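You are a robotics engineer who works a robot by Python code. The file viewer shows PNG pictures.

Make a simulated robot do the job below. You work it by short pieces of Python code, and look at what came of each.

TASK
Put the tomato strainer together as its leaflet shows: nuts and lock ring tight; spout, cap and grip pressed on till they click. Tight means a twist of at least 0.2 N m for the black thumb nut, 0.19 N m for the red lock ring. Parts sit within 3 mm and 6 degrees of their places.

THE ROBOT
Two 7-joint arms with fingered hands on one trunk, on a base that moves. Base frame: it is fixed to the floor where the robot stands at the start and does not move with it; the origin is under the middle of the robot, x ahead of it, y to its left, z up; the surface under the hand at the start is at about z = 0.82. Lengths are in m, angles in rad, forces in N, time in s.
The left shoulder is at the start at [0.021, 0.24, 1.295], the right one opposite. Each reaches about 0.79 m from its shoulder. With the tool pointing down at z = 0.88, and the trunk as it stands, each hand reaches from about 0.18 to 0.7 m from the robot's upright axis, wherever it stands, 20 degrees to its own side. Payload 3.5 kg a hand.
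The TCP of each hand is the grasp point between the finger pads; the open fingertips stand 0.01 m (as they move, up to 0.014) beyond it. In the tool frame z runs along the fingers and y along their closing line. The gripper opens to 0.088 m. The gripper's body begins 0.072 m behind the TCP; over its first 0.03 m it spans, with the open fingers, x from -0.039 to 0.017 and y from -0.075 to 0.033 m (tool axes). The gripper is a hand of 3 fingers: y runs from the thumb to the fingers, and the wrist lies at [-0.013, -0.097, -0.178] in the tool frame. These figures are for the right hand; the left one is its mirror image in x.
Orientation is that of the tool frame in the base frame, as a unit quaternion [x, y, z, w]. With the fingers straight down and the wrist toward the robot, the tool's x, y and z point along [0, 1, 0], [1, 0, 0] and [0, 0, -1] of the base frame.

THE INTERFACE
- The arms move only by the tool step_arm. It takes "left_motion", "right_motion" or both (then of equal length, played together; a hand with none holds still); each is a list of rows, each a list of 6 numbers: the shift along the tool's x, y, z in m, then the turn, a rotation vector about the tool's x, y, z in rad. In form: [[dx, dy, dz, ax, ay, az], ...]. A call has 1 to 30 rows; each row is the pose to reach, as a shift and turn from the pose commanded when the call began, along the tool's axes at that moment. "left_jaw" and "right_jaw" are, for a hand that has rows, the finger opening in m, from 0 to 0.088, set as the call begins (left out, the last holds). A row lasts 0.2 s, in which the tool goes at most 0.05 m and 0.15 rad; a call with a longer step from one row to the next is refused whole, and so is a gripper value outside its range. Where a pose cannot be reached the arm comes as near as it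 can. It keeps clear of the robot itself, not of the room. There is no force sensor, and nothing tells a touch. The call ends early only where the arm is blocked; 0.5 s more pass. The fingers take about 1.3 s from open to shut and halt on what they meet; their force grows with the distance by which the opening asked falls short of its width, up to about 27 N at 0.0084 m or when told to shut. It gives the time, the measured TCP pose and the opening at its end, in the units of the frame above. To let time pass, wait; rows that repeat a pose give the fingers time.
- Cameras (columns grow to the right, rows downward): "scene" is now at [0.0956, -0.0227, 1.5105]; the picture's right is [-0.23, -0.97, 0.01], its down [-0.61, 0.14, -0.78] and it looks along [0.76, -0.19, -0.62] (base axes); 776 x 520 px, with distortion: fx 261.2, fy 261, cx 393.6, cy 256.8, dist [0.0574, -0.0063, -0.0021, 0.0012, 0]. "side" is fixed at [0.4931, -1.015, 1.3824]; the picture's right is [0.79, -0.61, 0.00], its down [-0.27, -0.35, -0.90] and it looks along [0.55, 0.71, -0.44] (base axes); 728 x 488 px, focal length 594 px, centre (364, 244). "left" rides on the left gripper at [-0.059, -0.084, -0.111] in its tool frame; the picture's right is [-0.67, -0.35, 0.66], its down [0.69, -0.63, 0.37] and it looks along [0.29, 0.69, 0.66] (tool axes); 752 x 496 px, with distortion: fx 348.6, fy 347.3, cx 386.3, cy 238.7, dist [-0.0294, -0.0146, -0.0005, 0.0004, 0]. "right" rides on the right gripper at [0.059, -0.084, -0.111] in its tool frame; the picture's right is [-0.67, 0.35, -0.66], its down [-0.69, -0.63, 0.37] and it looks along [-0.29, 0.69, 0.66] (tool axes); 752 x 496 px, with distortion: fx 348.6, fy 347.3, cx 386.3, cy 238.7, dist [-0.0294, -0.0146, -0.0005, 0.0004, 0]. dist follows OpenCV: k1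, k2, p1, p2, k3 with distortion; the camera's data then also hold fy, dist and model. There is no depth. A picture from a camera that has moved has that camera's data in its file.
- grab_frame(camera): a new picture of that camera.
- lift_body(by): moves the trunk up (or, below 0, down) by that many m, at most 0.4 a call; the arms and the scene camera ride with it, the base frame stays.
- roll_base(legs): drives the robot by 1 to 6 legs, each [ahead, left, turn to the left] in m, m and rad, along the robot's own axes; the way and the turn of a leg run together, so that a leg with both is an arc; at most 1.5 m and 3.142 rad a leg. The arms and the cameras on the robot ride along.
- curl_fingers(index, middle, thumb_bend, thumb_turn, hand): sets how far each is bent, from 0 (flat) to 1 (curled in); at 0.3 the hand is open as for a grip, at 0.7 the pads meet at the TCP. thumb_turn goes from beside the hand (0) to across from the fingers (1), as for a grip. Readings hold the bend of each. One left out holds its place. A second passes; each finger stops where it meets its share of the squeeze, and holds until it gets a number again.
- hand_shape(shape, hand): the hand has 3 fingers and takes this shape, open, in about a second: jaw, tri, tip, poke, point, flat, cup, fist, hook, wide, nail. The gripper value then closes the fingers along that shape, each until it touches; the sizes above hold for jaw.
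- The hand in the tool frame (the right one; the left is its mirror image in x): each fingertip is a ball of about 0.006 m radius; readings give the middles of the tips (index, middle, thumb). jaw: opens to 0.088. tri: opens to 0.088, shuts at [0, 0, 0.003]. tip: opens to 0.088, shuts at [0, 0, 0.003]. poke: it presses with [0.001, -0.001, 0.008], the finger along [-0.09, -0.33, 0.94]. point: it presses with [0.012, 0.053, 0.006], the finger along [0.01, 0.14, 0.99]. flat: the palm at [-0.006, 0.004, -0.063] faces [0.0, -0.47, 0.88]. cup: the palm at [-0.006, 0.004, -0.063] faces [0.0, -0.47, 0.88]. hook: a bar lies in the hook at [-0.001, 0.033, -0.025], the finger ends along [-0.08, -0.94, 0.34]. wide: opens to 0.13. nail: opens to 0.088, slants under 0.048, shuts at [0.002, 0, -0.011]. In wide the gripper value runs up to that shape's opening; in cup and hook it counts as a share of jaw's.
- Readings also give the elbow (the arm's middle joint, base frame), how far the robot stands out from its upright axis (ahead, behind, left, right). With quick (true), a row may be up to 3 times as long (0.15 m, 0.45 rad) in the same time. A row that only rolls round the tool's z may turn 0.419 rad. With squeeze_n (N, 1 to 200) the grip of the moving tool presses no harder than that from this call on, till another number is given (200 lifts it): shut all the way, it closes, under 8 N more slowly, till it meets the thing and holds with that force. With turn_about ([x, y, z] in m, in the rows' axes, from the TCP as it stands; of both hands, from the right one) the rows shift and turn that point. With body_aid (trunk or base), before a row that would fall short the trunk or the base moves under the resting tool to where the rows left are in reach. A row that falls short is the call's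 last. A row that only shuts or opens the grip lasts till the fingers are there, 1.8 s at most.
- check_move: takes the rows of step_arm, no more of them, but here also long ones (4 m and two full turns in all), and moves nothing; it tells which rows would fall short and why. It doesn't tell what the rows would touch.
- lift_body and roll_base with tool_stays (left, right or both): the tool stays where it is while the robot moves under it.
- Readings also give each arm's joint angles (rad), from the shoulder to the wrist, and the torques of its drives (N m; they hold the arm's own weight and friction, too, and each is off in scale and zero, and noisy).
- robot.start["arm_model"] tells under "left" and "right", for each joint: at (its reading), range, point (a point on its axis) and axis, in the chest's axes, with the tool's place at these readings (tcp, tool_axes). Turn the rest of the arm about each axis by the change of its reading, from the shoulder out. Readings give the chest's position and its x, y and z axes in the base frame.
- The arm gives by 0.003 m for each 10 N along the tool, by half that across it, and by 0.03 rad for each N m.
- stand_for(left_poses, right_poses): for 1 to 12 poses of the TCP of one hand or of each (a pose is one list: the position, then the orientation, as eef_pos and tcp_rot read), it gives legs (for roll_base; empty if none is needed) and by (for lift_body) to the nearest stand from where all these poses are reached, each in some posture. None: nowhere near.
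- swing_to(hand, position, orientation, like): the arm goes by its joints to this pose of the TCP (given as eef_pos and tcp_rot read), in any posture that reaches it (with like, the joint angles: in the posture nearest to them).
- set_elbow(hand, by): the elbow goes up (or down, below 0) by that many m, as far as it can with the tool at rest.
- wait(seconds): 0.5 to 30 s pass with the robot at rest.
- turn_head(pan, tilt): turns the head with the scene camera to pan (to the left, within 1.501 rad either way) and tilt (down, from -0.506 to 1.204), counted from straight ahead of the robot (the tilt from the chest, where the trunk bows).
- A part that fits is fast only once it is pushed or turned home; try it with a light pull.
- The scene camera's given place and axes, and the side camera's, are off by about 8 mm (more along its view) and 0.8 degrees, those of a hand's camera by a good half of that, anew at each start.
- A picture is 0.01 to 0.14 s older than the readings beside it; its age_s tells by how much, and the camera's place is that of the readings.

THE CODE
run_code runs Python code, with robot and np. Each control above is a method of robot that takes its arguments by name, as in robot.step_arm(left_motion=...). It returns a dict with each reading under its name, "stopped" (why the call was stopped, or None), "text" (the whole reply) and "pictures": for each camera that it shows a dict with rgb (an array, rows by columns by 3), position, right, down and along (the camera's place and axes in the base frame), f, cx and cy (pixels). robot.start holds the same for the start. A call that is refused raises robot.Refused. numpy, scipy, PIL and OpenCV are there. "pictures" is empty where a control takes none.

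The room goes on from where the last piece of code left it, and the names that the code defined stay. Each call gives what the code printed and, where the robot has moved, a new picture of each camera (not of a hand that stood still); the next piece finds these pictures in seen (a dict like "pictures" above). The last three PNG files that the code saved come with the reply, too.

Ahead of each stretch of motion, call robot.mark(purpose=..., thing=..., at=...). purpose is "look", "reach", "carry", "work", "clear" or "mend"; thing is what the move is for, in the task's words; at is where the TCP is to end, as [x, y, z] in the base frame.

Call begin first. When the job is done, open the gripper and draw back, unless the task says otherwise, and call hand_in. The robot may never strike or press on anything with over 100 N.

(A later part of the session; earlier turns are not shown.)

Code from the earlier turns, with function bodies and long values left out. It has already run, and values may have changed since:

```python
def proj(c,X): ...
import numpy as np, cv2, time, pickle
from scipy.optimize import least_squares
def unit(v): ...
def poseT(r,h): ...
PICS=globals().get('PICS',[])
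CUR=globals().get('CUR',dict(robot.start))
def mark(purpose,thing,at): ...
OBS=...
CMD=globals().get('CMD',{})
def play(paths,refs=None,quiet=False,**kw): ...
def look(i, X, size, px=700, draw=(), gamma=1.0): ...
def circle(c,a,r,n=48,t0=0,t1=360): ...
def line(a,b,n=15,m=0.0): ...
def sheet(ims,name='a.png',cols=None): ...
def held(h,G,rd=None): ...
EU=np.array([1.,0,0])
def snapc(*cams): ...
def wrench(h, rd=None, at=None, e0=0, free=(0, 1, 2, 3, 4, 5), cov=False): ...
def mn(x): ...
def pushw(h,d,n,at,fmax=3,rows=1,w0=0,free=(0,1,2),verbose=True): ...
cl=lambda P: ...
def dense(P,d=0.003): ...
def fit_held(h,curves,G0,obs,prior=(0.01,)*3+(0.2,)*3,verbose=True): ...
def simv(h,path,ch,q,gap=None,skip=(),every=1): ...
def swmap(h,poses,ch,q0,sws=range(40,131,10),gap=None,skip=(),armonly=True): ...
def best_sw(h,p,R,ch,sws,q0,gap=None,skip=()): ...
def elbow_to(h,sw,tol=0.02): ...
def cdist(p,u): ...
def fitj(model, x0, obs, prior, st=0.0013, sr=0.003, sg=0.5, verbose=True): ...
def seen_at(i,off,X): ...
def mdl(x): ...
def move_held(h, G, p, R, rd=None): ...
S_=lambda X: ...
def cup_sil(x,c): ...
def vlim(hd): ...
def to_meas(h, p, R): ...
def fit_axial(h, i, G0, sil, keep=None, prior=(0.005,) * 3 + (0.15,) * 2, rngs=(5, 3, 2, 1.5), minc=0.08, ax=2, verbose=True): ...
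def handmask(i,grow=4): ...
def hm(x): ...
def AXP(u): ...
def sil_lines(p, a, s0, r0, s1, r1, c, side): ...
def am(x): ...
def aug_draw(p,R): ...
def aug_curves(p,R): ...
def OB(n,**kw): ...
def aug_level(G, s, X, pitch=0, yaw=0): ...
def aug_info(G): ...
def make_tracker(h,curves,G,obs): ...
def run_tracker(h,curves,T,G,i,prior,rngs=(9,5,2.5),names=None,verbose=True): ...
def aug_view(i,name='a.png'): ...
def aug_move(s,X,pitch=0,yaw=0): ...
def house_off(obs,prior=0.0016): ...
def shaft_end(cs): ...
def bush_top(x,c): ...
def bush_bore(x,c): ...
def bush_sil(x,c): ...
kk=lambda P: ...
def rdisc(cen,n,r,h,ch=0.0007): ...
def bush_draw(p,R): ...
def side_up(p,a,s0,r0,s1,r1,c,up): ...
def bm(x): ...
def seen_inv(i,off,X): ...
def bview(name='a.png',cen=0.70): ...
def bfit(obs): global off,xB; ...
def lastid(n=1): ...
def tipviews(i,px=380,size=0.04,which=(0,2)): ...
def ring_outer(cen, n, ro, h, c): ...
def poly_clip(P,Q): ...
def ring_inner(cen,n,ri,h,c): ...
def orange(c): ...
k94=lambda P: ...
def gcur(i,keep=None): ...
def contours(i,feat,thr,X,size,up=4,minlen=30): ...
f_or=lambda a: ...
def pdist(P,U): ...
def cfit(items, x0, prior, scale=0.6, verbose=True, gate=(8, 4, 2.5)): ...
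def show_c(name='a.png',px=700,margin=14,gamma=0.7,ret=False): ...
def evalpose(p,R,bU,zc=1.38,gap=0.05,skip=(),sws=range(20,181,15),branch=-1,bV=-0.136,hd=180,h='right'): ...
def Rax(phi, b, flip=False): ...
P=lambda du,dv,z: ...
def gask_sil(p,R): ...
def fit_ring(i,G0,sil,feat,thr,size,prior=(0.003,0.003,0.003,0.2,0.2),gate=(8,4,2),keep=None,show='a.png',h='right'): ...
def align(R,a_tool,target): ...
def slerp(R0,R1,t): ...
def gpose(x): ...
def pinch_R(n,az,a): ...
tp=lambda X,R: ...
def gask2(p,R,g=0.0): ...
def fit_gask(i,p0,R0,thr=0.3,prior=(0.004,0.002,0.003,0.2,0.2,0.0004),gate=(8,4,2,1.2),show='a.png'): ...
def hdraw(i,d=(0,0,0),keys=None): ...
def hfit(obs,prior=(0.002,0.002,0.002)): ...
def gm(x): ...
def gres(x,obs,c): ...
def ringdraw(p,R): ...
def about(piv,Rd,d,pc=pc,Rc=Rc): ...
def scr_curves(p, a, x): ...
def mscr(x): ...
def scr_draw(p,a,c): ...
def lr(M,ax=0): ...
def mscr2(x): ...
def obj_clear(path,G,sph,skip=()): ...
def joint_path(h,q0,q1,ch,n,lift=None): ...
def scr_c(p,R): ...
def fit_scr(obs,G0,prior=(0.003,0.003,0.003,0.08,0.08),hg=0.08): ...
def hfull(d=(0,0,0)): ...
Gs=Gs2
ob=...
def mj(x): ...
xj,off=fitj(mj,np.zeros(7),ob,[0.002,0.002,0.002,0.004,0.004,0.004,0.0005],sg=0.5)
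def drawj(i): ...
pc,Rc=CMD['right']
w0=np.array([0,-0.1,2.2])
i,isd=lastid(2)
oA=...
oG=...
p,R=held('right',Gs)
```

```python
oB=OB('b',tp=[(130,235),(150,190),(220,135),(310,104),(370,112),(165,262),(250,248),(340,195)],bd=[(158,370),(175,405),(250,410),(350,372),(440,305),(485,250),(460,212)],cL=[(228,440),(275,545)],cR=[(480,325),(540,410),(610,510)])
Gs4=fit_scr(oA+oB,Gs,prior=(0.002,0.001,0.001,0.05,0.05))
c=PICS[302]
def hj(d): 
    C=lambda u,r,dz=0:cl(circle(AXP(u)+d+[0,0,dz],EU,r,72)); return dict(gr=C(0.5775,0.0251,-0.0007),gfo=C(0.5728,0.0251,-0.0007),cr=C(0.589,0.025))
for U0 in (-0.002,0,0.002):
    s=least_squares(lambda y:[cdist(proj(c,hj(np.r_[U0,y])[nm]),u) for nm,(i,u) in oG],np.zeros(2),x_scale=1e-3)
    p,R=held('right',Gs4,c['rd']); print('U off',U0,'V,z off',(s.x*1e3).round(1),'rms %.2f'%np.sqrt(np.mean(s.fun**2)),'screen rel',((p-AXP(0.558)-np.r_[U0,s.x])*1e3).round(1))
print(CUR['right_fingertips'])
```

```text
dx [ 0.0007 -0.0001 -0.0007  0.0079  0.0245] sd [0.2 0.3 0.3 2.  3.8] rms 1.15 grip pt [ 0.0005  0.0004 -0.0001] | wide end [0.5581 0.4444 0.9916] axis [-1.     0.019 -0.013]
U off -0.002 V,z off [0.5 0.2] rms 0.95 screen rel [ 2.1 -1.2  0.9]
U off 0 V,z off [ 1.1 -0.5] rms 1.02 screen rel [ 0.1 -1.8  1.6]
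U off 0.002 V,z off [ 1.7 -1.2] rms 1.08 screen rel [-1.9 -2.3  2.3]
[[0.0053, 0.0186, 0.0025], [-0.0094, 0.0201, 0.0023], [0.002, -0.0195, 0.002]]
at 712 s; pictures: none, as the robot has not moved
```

```python
Gs=Gs4; rd=PICS[302]['rd']
p,R=held('right',Gs,rd); Rl=align(R,[0,0,1],unit([-1,0,0.004]))
pc,Rc=CMD['right']
w2=move_held('right',Gs,np.array([0.5505,0.4459,0.9905]),Rl,rd)
play({'right':[(pc+[-0.005,0,0],Rc),w2,w2]})
print(wrench('right',free=(0,1,2))[:3].round(1))
snapc('right','side'); i,isd=lastid(2)
p,R=held('right',Gs); print(p,R[:,2])
sheet([look(i,AXP(0.566),0.075,px=950,gamma=0.6),look(isd,AXP(0.562)+[0,0,0.008],0.06,px=950,gamma=0.7)],'a.png')
sheet([look(i,p+R[:,2]*0.115,0.06,px=630,gamma=0.4,draw=scr_draw(p,R[:,2],PICS[i]))],'b.png')
```

```text
right t 712.7 [0.4697 0.4461 0.9906] dp [-0.8 -0.7  1.5] dr [ 2. -8. -0.] gap 0.026 elb [0.552 0.397 1.423] q [ 0.82  1.72 -1.84  1.87  1.38 -1.27  2.41] chz 1.380
[-0.5  0.1  1.6]
pics [('right', 304), ('side', 305)]
[0.5509 0.4473 0.9903] [-1.      0.0029 -0.0054]
at 713 s; pictures: scene, right, side, a.png, b.png
```

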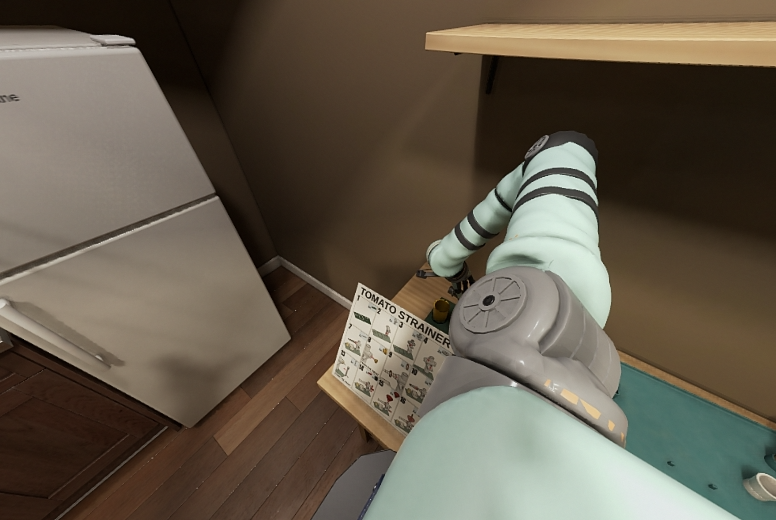

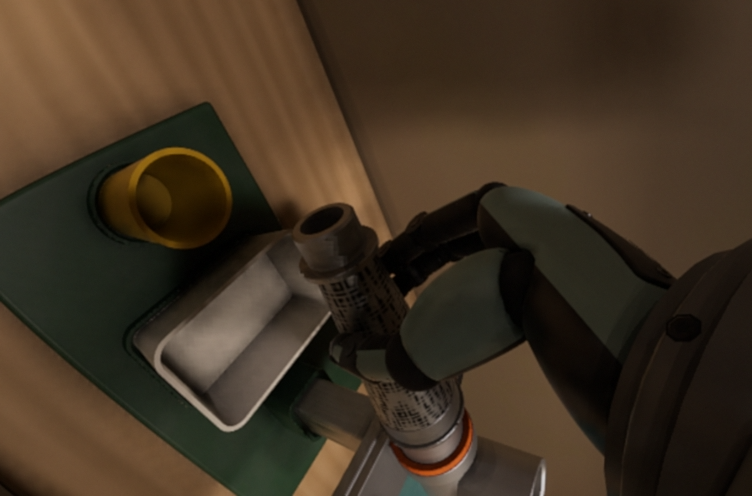

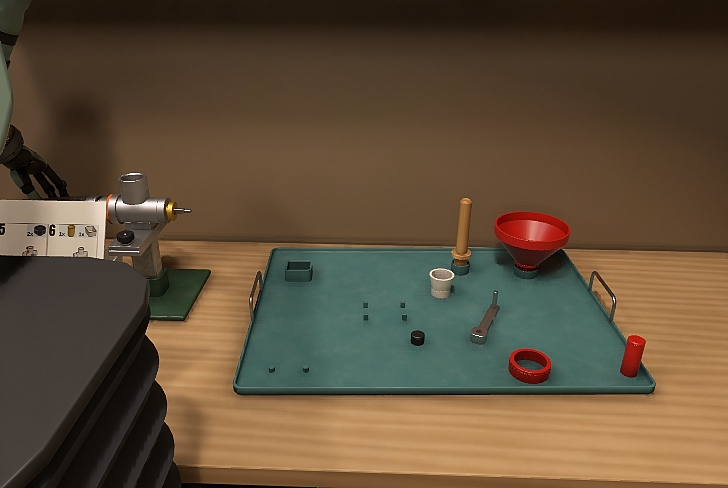

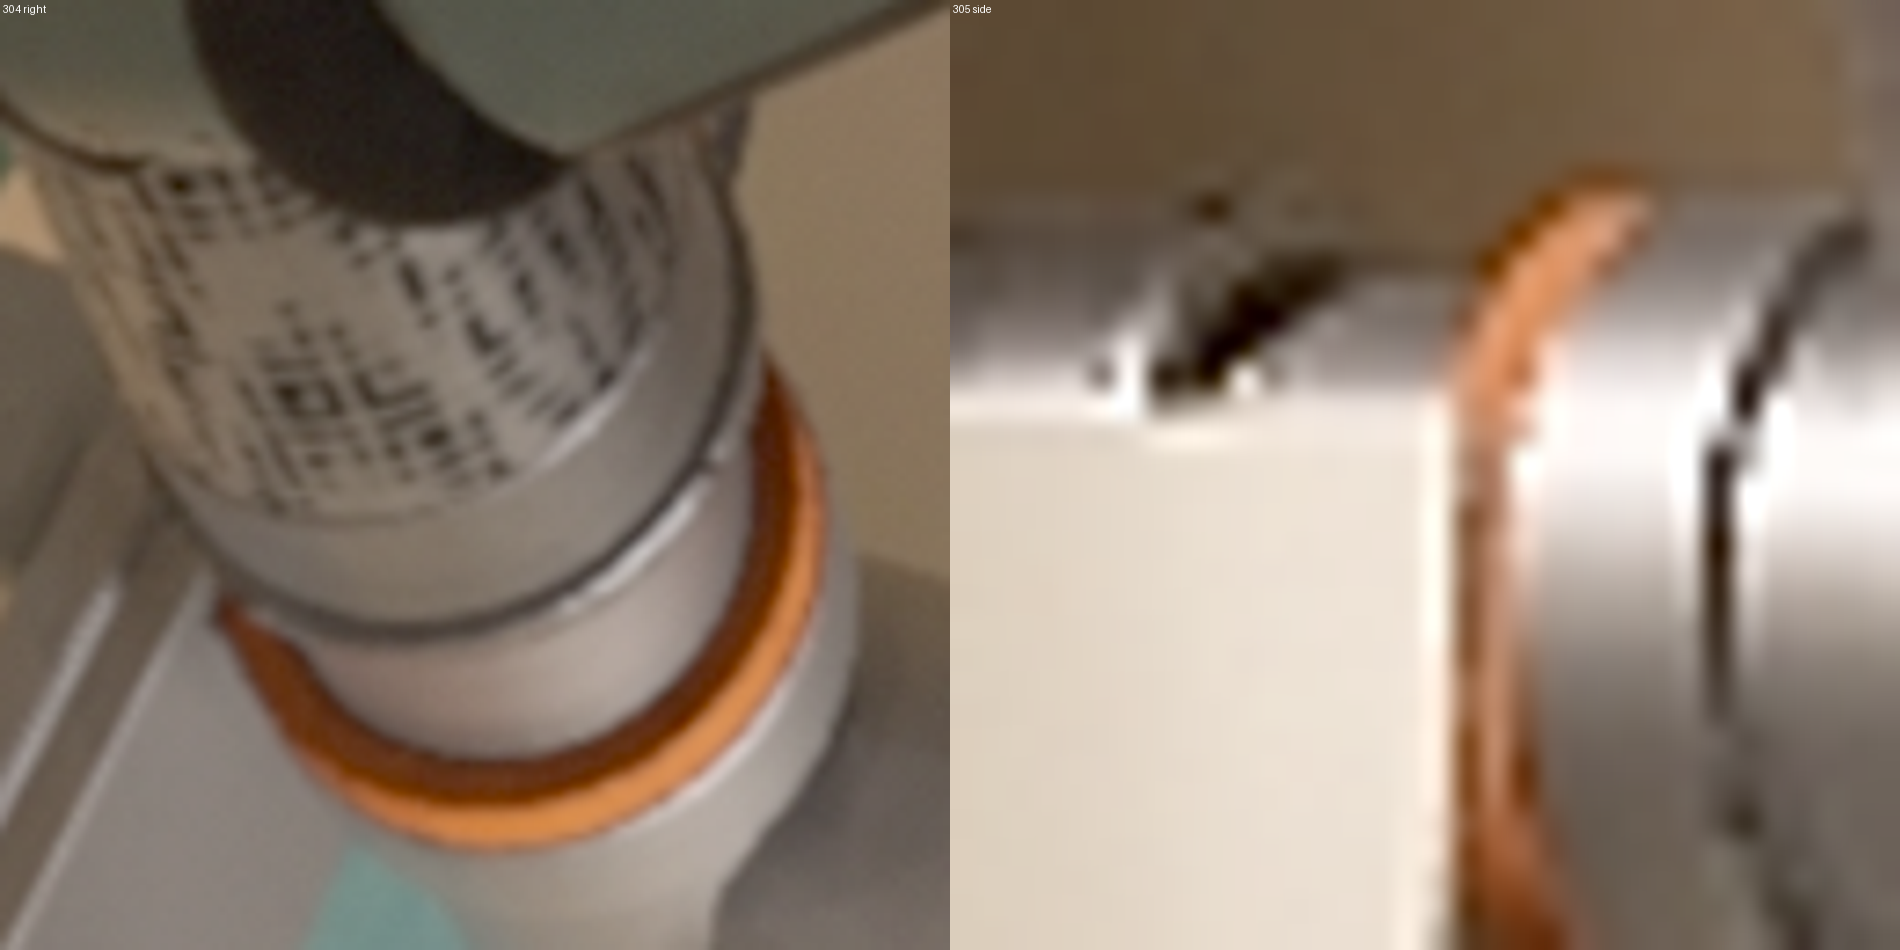

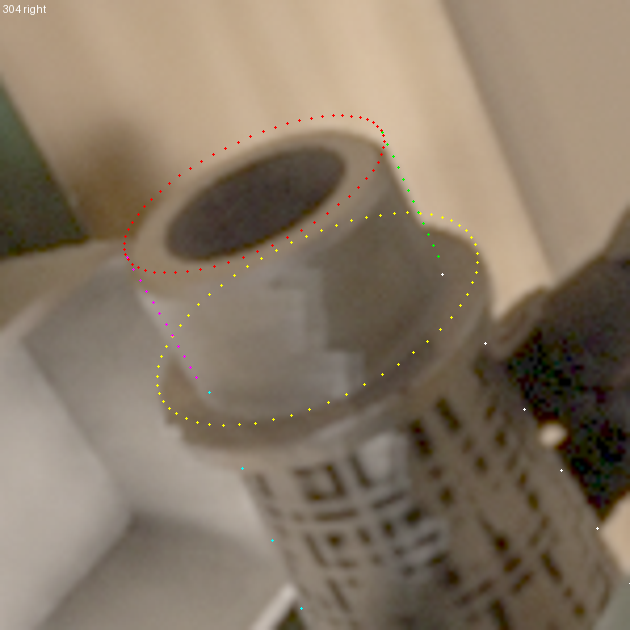

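```python
ob=OB('a',f0=[(215,575),(290,632),(400,652),(520,637),(640,570),(725,465),(758,340),(742,220),(1152,370),(1203,262),(1290,190)],
 spf=[(1265,385),(1300,320),(1365,280)],
 gr=[(300,760),(400,835),(500,850),(620,818),(730,735),(805,620),(826,500),(1515,480),(1545,350),(1600,262),(1660,195)],
 gfo=[(400,795),(500,806),(610,778),(710,700),(778,590),(797,480),(1460,295),(1525,208),(1600,170)],
 cr=[(858,590),(850,680),(815,765),(1718,500),(1748,385),(1800,270)],sg=[(320,690),(400,745),(500,760),(600,735),(690,660),(745,550),(752,450)])
def mj(x):
    H=np.array([0,x[1],x[2]]); C=lambda u,r,d=0:cl(circle(AXP(u+x[0])+H+d,EU,r,72)); e=np.array([0,x[4],x[5]]); gz=np.array([0,0,x[6]])
    return dict(f0=C(0.558+x[3],0.0252,e),sbore=C(0.558+x[3],0.021,e),spf=C(0.559,0.0197),gr=C(0.5775,0.0251,gz),gfo=C(0.5728,0.0251,gz),cr=C(0.589,0.025),sg=C(0.5732,0.0197))
xj,off=fitj(mj,np.array([0,0,0,-0.005,0,0,-0.0005]),ob,[0.002,0.002,0.002,0.004,0.004,0.004,0.0005],sg=0.5)
print('screen rel mouth (mm)',(xj[3:6]*1e3).round(1))
oB=OB('b',tp=[(128,270),(150,222),(225,162),(315,130),(375,138),(170,292),(255,277),(345,225)],bd=[(165,395),(185,432),(255,437),(355,398),(445,330),(492,272),(465,235)],cL=[(240,470),(285,570)],cR=[(490,340),(550,430),(615,520)])
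Gs5=fit_scr([o for o in ob if o[0]=='f0' and o[1][0]==304]+oB,Gs,prior=(0.002,0.001,0.001,0.05,0.05))
print('housing axis as seen in 304',seen_at(304,off,AXP(0.558+xj[0])+[0,xj[1],xj[2]]),'screen mouth',seen_at(304,off,AXP(0.558+xj[0]+xj[3])+[0,xj[1]+xj[4],xj[2]+xj[5]]))
```

```text
fit [-0.0009  0.001   0.0002 -0.0045  0.0032 -0.0018 -0.0016] sd [1.29 1.19 1.16 0.52 0.24 0.26 0.16] rms 0.84 max 2.3
{304: [-0.5, 0.4, -0.1, 0.5, -0.8, -0.1], 305: [0.1, 0.0, 0.2, 1.0, 0.3, -0.4]}
screen rel mouth (mm) [-4.5  3.2 -1.8]
dx [-0.0009  0.0005  0.0004 -0.0095 -0.0276] sd [0.2 0.3 0.4 2.  3.7] rms 1.33 grip pt [-0.0004  0.0009  0.0003] | wide end [0.5519 0.4499 0.989 ] axis [-1.    -0.023  0.009]
housing axis as seen in 304 [0.5567 0.4464 0.9908] screen mouth [0.5522 0.4497 0.989 ]
at 713 s; pictures: none, as the robot has not moved
```

```python
Gs=Gs5; rd=PICS[304]['rd']
p,R=held('right',Gs,rd); Rl=align(R,[0,0,1],unit([-1,0.002,0.006]))
w2=move_held('right',Gs,np.array([0.5538,0.4468,0.9907]),Rl,rd)
play({'right':[w2,w2]})
print(wrench('right',free=(0,1,2))[:3].round(1))
snapc('right','side'); i,isd=lastid(2)
p,R=held('right',Gs); print(p,R[:,2])
sheet([look(i,AXP(0.566),0.075,px=950,gamma=0.6),look(isd,AXP(0.562)+[0,0,0.008],0.06,px=950,gamma=0.7)],'a.png')
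```

```text
right t 713.5 [0.473  0.4464 0.9908] dp [0.6 0.7 0.3] dr [ 0. -5.  0.] gap 0.026 elb [0.555 0.397 1.424] q [ 0.82  1.73 -1.84  1.87  1.4  -1.27  2.42] chz 1.380
[0.1 0.  2.5]
pics [('right', 306), ('side', 307)]
[0.5531 0.447  0.9897] [-1.      0.0027  0.0096]
at 714 s; pictures: scene, side, a.png
```

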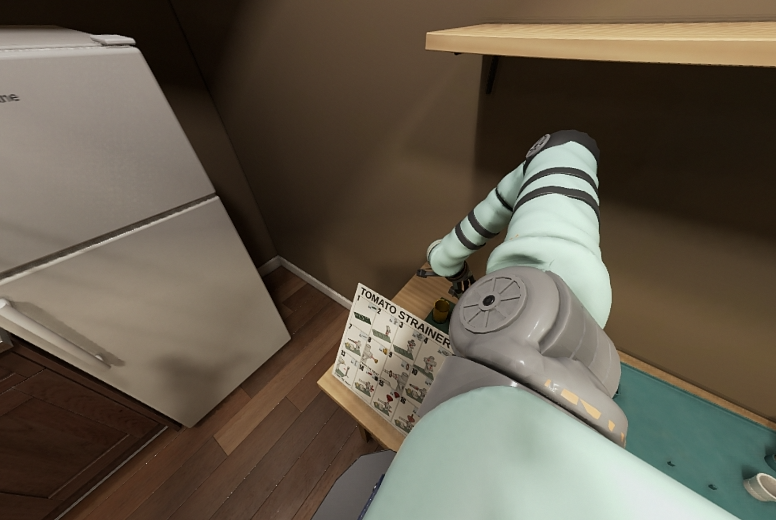

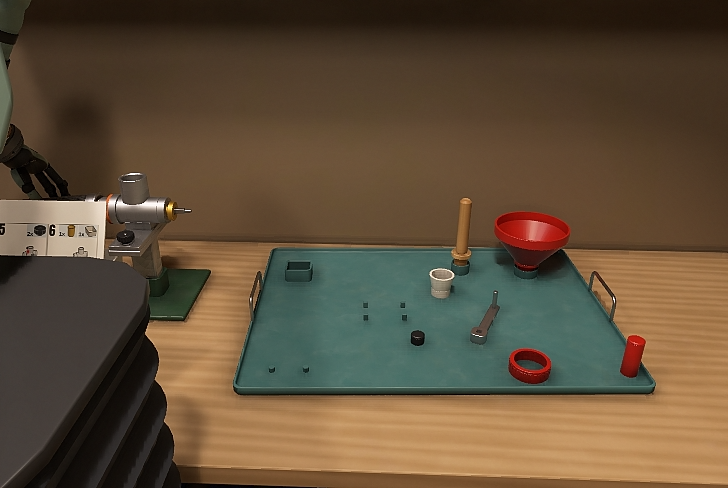

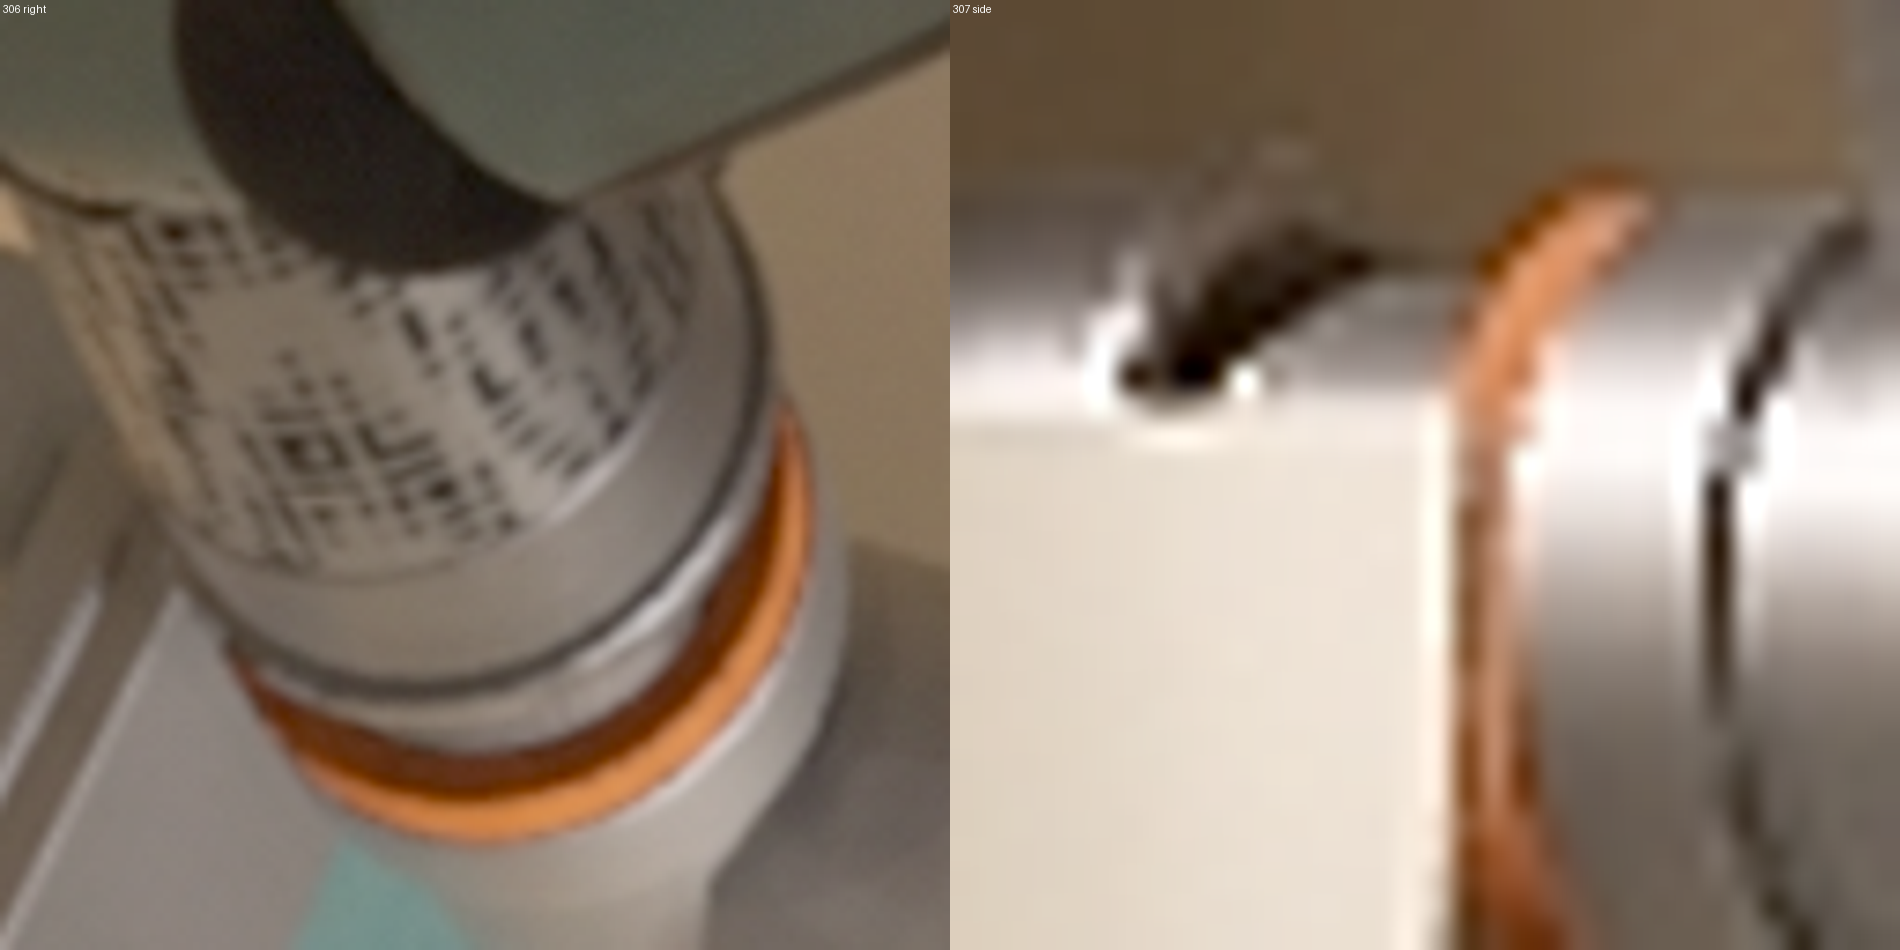

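```python
obh=OB('a',f0=[(225,630),(300,690),(410,715),(530,697),(655,622),(740,510),(778,390),(762,265),(722,180)],
 gr=[(305,775),(390,828),(490,843),(610,812),(720,730),(792,612),(815,495)],gfo=[(400,790),(490,798),(600,770),(700,692),(768,582),(786,470)],cr=[(848,580),(840,670),(805,755)],sg=[(400,735),(490,755),(590,730),(680,655)])
obs_=OB('a',f0=[(1125,370),(1175,245),(1270,150)],spf=[(1265,385),(1300,320),(1365,280)],gr=[(1515,480),(1545,350),(1600,262),(1660,195)],gfo=[(1460,295),(1525,208),(1600,170)],cr=[(1718,500),(1748,385),(1800,270)])
xj,off=fitj(mj,np.array([0,0,0,-0.003,0,0,-0.0005]),obh+obs_,[0.002,0.002,0.002,0.004,0.004,0.004,0.0005],sg=0.5)
print('both: screen rel mouth (mm)',(xj[3:6]*1e3).round(1))
for u in (-0.005,-0.003,-0.001):
    xk,_=fitj(mj,np.array([0,0,0,u,0,0,-0.0005]),obh,[0.002,0.002,0.002,0.00005,0.004,0.004,0.0005],sg=0.5,verbose=False); print('hand only',(xk[3:7]*1e3).round(1))
sheet([look(306,AXP(0.566),0.075,px=950,gamma=0.6,draw=drawj(306)),look(307,AXP(0.562)+[0,0,0.008],0.06,px=950,gamma=0.7,draw=drawj(307))],'b.png')
```

```text
fit [-0.0011  0.0011 -0.0003 -0.004   0.0003  0.0016 -0.0015] sd [1.27 1.18 1.16 0.5  0.23 0.26 0.18] rms 0.76 max 2.2
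{306: [-0.6, 0.4, -0.4, 0.4, -0.1, 0.6], 307: [0.1, 0.1, 0.2, 1.3, 0.4, -0.6]}
both: screen rel mouth (mm) [-4.   0.3  1.6]
hand only [-5.   0.1  2.  -1.7]
hand only [-3.   0.7  1.2 -1.7]
hand only [-1.   1.3  0.5 -1.7]
at 714 s; pictures: b.png
```

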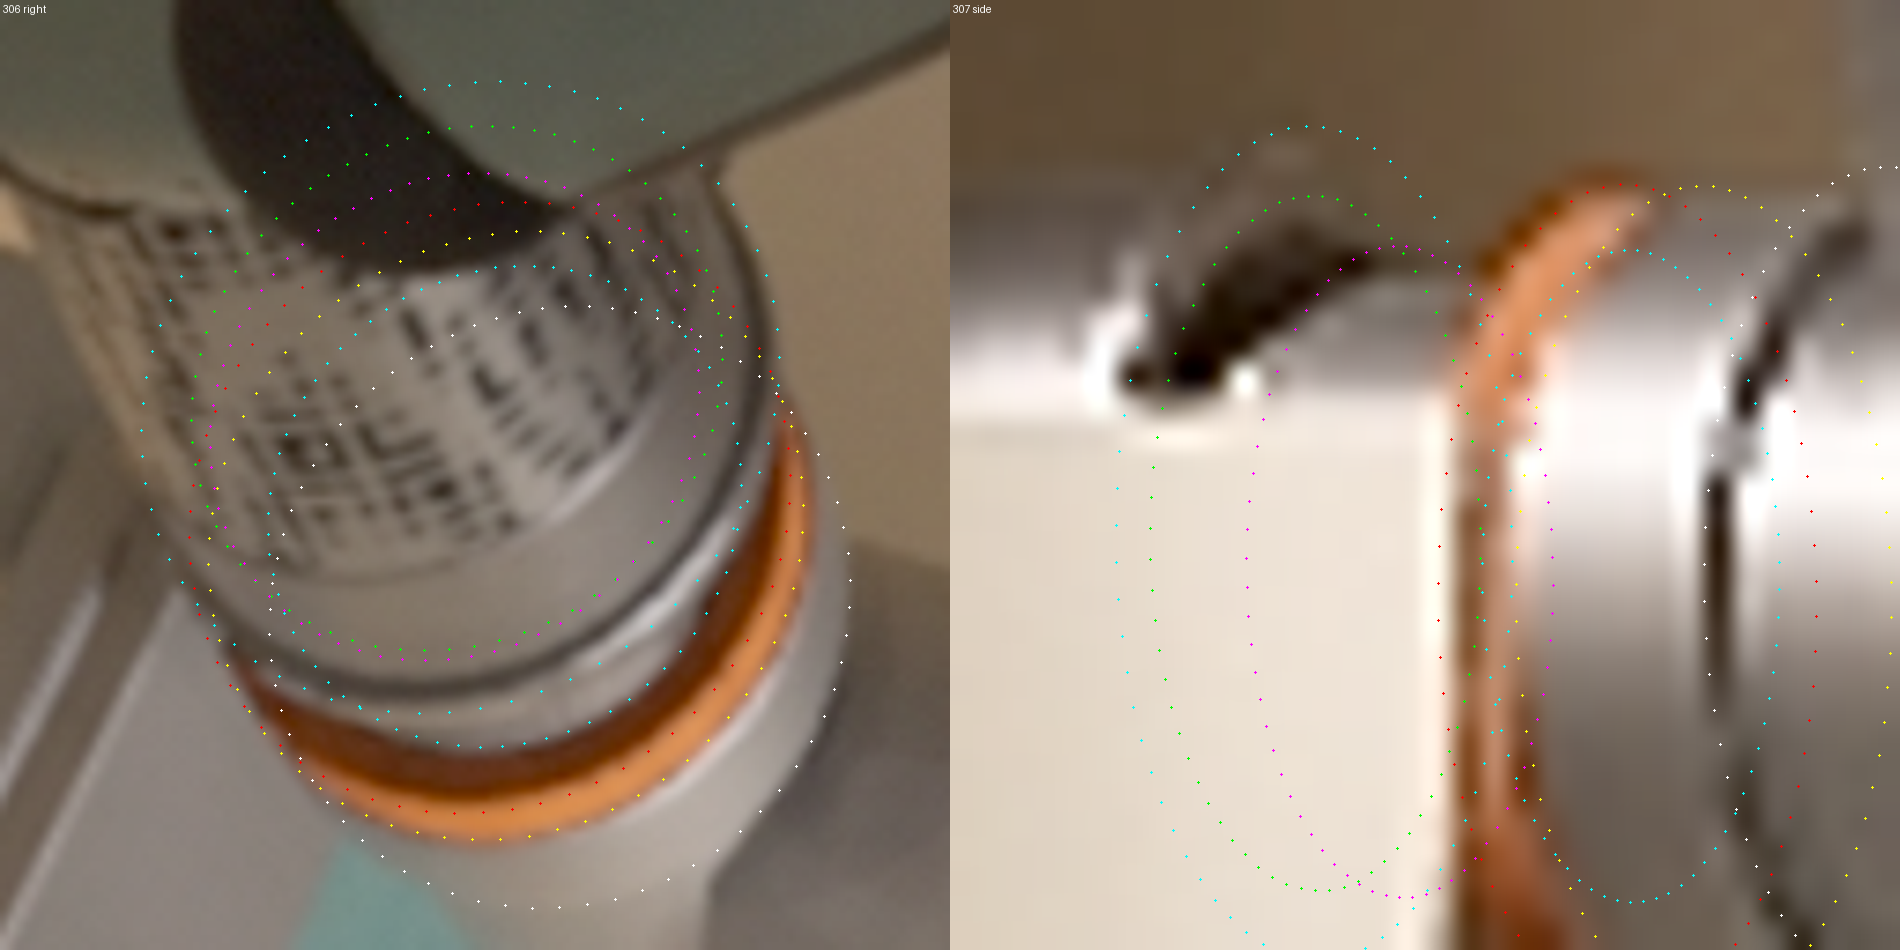

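```python
import inspect
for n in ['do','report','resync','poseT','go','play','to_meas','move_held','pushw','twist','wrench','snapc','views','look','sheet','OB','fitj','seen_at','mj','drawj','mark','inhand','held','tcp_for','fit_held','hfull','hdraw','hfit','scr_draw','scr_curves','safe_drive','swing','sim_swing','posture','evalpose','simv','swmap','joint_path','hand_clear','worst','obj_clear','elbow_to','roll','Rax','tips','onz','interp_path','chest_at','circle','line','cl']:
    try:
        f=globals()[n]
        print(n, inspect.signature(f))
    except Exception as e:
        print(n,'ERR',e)
print(poseT('right'))
print(CMD['right'] if 'right' in CMD else CMD)
```

```text
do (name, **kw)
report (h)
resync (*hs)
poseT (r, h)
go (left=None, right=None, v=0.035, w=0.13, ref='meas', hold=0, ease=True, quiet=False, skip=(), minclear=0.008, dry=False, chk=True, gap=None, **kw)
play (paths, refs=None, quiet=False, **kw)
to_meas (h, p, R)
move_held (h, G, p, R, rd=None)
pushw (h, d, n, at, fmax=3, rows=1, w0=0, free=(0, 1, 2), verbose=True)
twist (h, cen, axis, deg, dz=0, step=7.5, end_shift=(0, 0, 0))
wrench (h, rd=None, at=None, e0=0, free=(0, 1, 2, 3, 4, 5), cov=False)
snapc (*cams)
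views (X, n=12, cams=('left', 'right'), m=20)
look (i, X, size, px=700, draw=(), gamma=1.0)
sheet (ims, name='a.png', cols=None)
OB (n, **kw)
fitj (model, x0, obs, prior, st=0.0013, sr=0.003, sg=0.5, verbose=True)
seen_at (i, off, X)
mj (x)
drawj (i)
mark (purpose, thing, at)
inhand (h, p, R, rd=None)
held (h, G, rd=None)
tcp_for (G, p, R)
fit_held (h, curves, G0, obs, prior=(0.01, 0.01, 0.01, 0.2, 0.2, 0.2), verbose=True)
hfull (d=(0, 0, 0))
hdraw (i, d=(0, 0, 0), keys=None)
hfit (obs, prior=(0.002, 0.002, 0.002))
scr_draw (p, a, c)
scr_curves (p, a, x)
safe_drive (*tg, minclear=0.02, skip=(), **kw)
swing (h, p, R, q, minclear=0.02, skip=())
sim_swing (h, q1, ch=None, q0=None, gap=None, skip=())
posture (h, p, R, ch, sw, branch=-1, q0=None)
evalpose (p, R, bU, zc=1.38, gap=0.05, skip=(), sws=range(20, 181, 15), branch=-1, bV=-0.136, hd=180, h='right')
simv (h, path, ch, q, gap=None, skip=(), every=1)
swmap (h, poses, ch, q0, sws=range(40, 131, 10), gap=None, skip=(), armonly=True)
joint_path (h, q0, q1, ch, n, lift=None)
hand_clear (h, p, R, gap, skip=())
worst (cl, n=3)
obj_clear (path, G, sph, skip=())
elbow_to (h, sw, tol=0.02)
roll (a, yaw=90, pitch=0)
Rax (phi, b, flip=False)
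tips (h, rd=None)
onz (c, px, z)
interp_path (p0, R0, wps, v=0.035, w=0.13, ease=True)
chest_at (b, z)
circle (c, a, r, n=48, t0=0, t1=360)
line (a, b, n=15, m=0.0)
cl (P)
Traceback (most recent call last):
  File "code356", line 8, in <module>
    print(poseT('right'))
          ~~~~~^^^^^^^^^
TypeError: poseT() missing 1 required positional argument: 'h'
at 714 s; pictures: none, as the robot has not moved
```

```python
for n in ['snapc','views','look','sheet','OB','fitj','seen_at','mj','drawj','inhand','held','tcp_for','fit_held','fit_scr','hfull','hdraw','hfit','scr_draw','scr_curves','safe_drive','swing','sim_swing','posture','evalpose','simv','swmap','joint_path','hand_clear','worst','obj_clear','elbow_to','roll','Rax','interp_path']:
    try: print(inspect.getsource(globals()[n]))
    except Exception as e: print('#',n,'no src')
print(poseT(CUR,'right')); print(CMD['right'])
print(type(OBS), OBS.keys() if isinstance(OBS,dict) else OBS)
```

```text
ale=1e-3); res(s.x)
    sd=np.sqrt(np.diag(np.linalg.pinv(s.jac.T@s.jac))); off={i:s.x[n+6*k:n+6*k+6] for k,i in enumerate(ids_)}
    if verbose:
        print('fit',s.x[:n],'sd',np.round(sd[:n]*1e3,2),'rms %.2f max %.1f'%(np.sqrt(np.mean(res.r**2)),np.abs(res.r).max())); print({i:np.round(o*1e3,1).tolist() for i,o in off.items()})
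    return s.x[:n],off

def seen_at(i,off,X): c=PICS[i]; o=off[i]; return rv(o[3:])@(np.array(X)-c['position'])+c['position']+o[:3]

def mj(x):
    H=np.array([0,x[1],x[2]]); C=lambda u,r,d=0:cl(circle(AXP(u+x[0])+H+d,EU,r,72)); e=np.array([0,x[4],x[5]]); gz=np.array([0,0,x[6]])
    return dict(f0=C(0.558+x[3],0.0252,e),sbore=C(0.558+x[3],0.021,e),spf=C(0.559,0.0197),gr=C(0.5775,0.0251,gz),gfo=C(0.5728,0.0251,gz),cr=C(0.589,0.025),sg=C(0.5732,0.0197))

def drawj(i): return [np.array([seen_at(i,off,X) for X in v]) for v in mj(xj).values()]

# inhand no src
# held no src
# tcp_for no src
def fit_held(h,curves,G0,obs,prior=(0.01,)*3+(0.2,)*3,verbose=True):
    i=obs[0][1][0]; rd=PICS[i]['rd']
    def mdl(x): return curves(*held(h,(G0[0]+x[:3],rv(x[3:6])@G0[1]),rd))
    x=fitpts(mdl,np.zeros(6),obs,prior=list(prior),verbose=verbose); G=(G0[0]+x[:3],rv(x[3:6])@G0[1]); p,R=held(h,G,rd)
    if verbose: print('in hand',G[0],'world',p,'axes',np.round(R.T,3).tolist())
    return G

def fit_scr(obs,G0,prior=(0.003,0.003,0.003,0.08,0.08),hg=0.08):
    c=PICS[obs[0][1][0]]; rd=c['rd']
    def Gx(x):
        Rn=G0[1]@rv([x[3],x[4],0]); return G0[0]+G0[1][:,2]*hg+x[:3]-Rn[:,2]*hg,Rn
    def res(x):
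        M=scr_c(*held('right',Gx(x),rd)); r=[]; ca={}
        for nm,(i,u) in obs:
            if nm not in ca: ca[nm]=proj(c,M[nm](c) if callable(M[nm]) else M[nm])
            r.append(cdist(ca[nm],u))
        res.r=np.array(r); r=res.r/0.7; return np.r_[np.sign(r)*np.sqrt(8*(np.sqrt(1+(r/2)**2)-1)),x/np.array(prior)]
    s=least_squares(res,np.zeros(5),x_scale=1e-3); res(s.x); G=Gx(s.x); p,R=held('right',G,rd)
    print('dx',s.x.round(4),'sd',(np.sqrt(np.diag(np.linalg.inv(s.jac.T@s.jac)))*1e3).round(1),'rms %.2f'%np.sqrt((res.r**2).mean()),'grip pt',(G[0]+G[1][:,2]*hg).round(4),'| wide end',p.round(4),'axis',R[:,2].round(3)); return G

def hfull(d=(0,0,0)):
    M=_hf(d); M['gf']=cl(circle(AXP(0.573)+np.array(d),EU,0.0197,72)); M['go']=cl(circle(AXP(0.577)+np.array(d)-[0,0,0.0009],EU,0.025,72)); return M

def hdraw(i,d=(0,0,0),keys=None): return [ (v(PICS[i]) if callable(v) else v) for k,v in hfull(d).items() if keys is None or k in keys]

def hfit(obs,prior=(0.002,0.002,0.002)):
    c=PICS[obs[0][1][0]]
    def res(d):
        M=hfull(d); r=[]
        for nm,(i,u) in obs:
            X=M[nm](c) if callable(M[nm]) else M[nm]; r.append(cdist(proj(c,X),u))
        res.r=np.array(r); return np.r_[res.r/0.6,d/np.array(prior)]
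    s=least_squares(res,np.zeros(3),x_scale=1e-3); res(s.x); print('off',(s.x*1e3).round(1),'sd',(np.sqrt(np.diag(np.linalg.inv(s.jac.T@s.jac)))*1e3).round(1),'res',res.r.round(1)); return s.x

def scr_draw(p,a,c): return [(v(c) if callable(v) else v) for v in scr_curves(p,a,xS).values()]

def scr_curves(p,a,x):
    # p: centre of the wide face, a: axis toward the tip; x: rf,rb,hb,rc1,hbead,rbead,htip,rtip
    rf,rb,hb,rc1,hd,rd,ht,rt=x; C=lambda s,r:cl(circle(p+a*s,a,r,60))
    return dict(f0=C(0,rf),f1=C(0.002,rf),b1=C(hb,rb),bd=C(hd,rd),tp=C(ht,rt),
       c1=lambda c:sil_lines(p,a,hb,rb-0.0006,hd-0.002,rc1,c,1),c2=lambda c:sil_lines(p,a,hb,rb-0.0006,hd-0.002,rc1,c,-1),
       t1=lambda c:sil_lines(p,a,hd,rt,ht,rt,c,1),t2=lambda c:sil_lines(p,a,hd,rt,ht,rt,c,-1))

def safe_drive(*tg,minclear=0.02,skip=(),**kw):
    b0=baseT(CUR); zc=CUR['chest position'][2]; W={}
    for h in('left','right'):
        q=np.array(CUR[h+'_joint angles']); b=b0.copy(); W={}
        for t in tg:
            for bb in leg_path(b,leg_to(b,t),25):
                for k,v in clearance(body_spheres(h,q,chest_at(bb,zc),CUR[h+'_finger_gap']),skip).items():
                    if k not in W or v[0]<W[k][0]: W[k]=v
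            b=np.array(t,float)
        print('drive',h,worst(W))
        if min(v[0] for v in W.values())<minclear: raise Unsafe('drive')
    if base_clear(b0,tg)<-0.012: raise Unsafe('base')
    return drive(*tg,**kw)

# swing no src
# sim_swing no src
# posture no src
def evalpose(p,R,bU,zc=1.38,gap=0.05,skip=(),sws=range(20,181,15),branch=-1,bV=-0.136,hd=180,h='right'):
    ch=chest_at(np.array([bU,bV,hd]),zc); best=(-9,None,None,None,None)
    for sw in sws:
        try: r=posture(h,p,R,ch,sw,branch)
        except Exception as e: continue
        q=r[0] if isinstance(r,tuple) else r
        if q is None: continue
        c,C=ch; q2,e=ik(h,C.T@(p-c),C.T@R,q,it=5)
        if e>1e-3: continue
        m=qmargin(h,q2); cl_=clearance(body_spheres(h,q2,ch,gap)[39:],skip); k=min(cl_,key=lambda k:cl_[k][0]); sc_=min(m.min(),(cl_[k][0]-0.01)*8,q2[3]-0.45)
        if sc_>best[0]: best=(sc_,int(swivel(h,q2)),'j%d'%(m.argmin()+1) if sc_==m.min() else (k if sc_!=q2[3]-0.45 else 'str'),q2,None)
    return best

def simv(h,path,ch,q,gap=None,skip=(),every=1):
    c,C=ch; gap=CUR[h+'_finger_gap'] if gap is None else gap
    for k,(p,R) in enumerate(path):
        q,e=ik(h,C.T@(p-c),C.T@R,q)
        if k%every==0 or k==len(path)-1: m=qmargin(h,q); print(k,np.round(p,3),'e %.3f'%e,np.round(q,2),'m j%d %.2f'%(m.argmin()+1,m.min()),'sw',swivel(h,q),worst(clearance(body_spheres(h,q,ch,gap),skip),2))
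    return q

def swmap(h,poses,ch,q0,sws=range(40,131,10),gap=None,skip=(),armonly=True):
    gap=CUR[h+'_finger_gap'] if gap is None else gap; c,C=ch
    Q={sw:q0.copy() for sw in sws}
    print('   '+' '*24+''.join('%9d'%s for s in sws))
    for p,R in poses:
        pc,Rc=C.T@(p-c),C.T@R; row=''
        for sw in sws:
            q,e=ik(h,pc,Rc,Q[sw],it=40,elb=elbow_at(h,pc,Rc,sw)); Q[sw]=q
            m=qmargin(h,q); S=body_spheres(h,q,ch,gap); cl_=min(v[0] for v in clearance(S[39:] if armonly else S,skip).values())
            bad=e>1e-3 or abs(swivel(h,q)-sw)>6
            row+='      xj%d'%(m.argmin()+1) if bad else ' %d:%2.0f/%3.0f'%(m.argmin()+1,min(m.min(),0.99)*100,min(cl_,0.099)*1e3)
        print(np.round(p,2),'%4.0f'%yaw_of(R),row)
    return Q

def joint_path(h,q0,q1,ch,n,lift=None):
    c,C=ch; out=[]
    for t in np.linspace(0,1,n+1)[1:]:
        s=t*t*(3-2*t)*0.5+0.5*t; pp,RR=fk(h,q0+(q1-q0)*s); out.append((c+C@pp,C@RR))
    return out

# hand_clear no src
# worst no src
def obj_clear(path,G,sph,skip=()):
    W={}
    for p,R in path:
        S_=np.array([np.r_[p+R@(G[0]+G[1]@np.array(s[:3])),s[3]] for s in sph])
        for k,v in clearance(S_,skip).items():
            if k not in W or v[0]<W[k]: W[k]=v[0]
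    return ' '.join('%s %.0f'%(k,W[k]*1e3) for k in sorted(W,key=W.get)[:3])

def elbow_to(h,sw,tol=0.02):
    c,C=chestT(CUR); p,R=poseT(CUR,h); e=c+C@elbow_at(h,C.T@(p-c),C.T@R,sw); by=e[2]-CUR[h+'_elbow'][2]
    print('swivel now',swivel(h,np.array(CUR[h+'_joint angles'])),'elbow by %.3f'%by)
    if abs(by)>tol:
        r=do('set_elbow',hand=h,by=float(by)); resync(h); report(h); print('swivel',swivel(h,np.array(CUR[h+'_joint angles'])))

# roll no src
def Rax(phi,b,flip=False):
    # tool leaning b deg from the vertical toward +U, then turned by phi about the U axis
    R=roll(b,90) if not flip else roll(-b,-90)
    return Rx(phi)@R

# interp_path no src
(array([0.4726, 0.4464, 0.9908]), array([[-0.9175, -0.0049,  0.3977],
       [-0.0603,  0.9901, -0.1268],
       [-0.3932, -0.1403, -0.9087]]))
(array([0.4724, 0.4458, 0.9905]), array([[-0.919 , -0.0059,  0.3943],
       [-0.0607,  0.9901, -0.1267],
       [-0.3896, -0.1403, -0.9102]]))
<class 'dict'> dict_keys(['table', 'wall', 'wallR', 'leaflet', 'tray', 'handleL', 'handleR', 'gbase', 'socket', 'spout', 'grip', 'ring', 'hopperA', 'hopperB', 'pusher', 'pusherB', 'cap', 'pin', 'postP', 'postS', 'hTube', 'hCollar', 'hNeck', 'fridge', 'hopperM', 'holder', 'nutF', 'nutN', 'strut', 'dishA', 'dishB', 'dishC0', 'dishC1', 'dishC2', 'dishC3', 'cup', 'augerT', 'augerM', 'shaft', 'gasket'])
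at 714 s; pictures: none, as the robot has not moved
```

```python
mark('carry','screen',[0.492,0.446,0.99])
p,R=CMD['right']
play({'right':[(p+np.array([0.0005,-0.0002,-0.0013]),R)]*2},quiet=True)
w0=wrench('right',free=(0,1,2))[:3]; print('w0',w0.round(1), poseT(CUR,'right')[0])
ok=pushw('right',[0.009,0,0],5,None,fmax=2.6,rows=1,w0=w0); print(ok)
```

```text
w0 [-0.3 -0.5  3.4] [0.4727 0.4452 0.9903]
0 moved [ 1.7 -1.2  1.7] F [ 0.5  0.4 -1.3] gap 0.0266
1 moved [3.3 0.  1. ] F [ 0.8  0.1 -0.3] gap 0.0266
2 moved [4.1 0.3 1.5] F [ 2.8  0.4 -1.9] gap 0.027
False
at 716 s; pictures: scene, right, side
```

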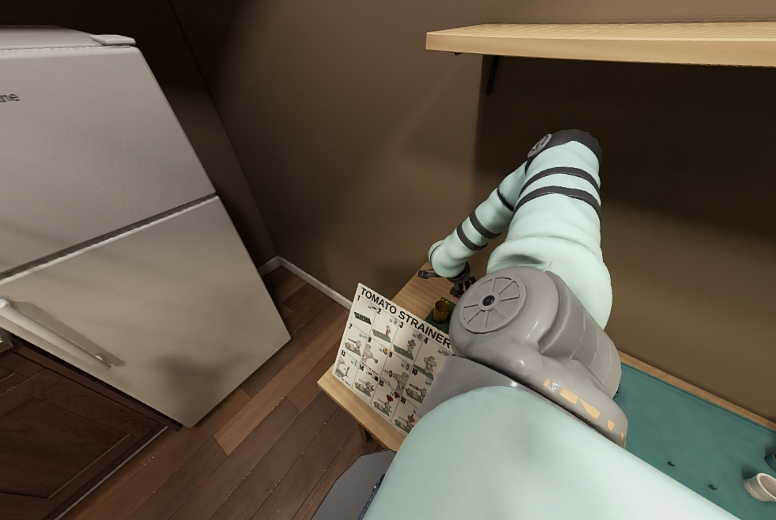

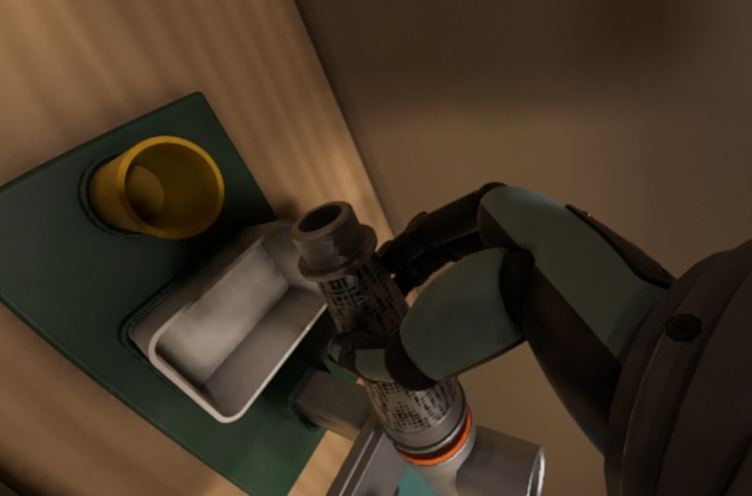

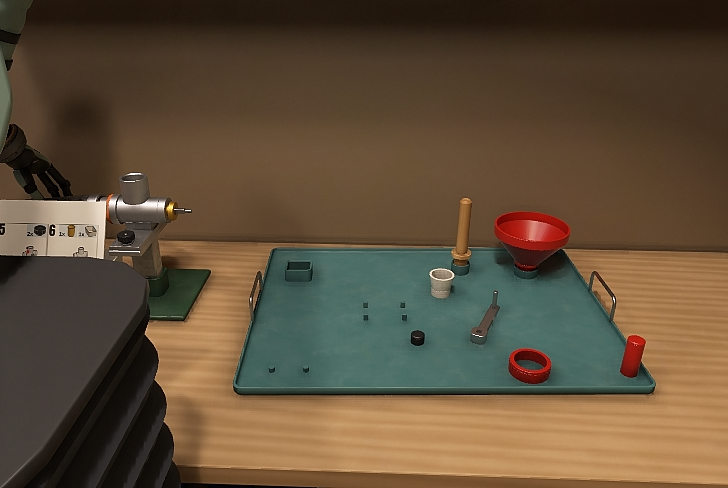

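```python
ids=snapc('right','side'); print(lastid(2))
a,b=lastid(2)
print(PICS[a].keys(), [PICS[i].get('cam') for i in (a,b)])
ims=[look(a,AXP(0.565),0.09,700,gamma=0.6),look(b,AXP(0.57),0.12,700,gamma=0.7),look(306,AXP(0.565),0.09,700,gamma=0.6),look(307,AXP(0.57),0.12,700,gamma=0.7)]
sheet(ims,'a.png',cols=2)
```

```text
pics [('right', 308), ('side', 309)]
[308, 309]
dict_keys(['position', 'right', 'down', 'along', 'f', 'cx', 'cy', 'fy', 'dist', 'model', 'age_s', 'rgb', 'cam', 'rd', 'id', 'raw']) ['right', 'side']
at 716 s; pictures: a.png
```

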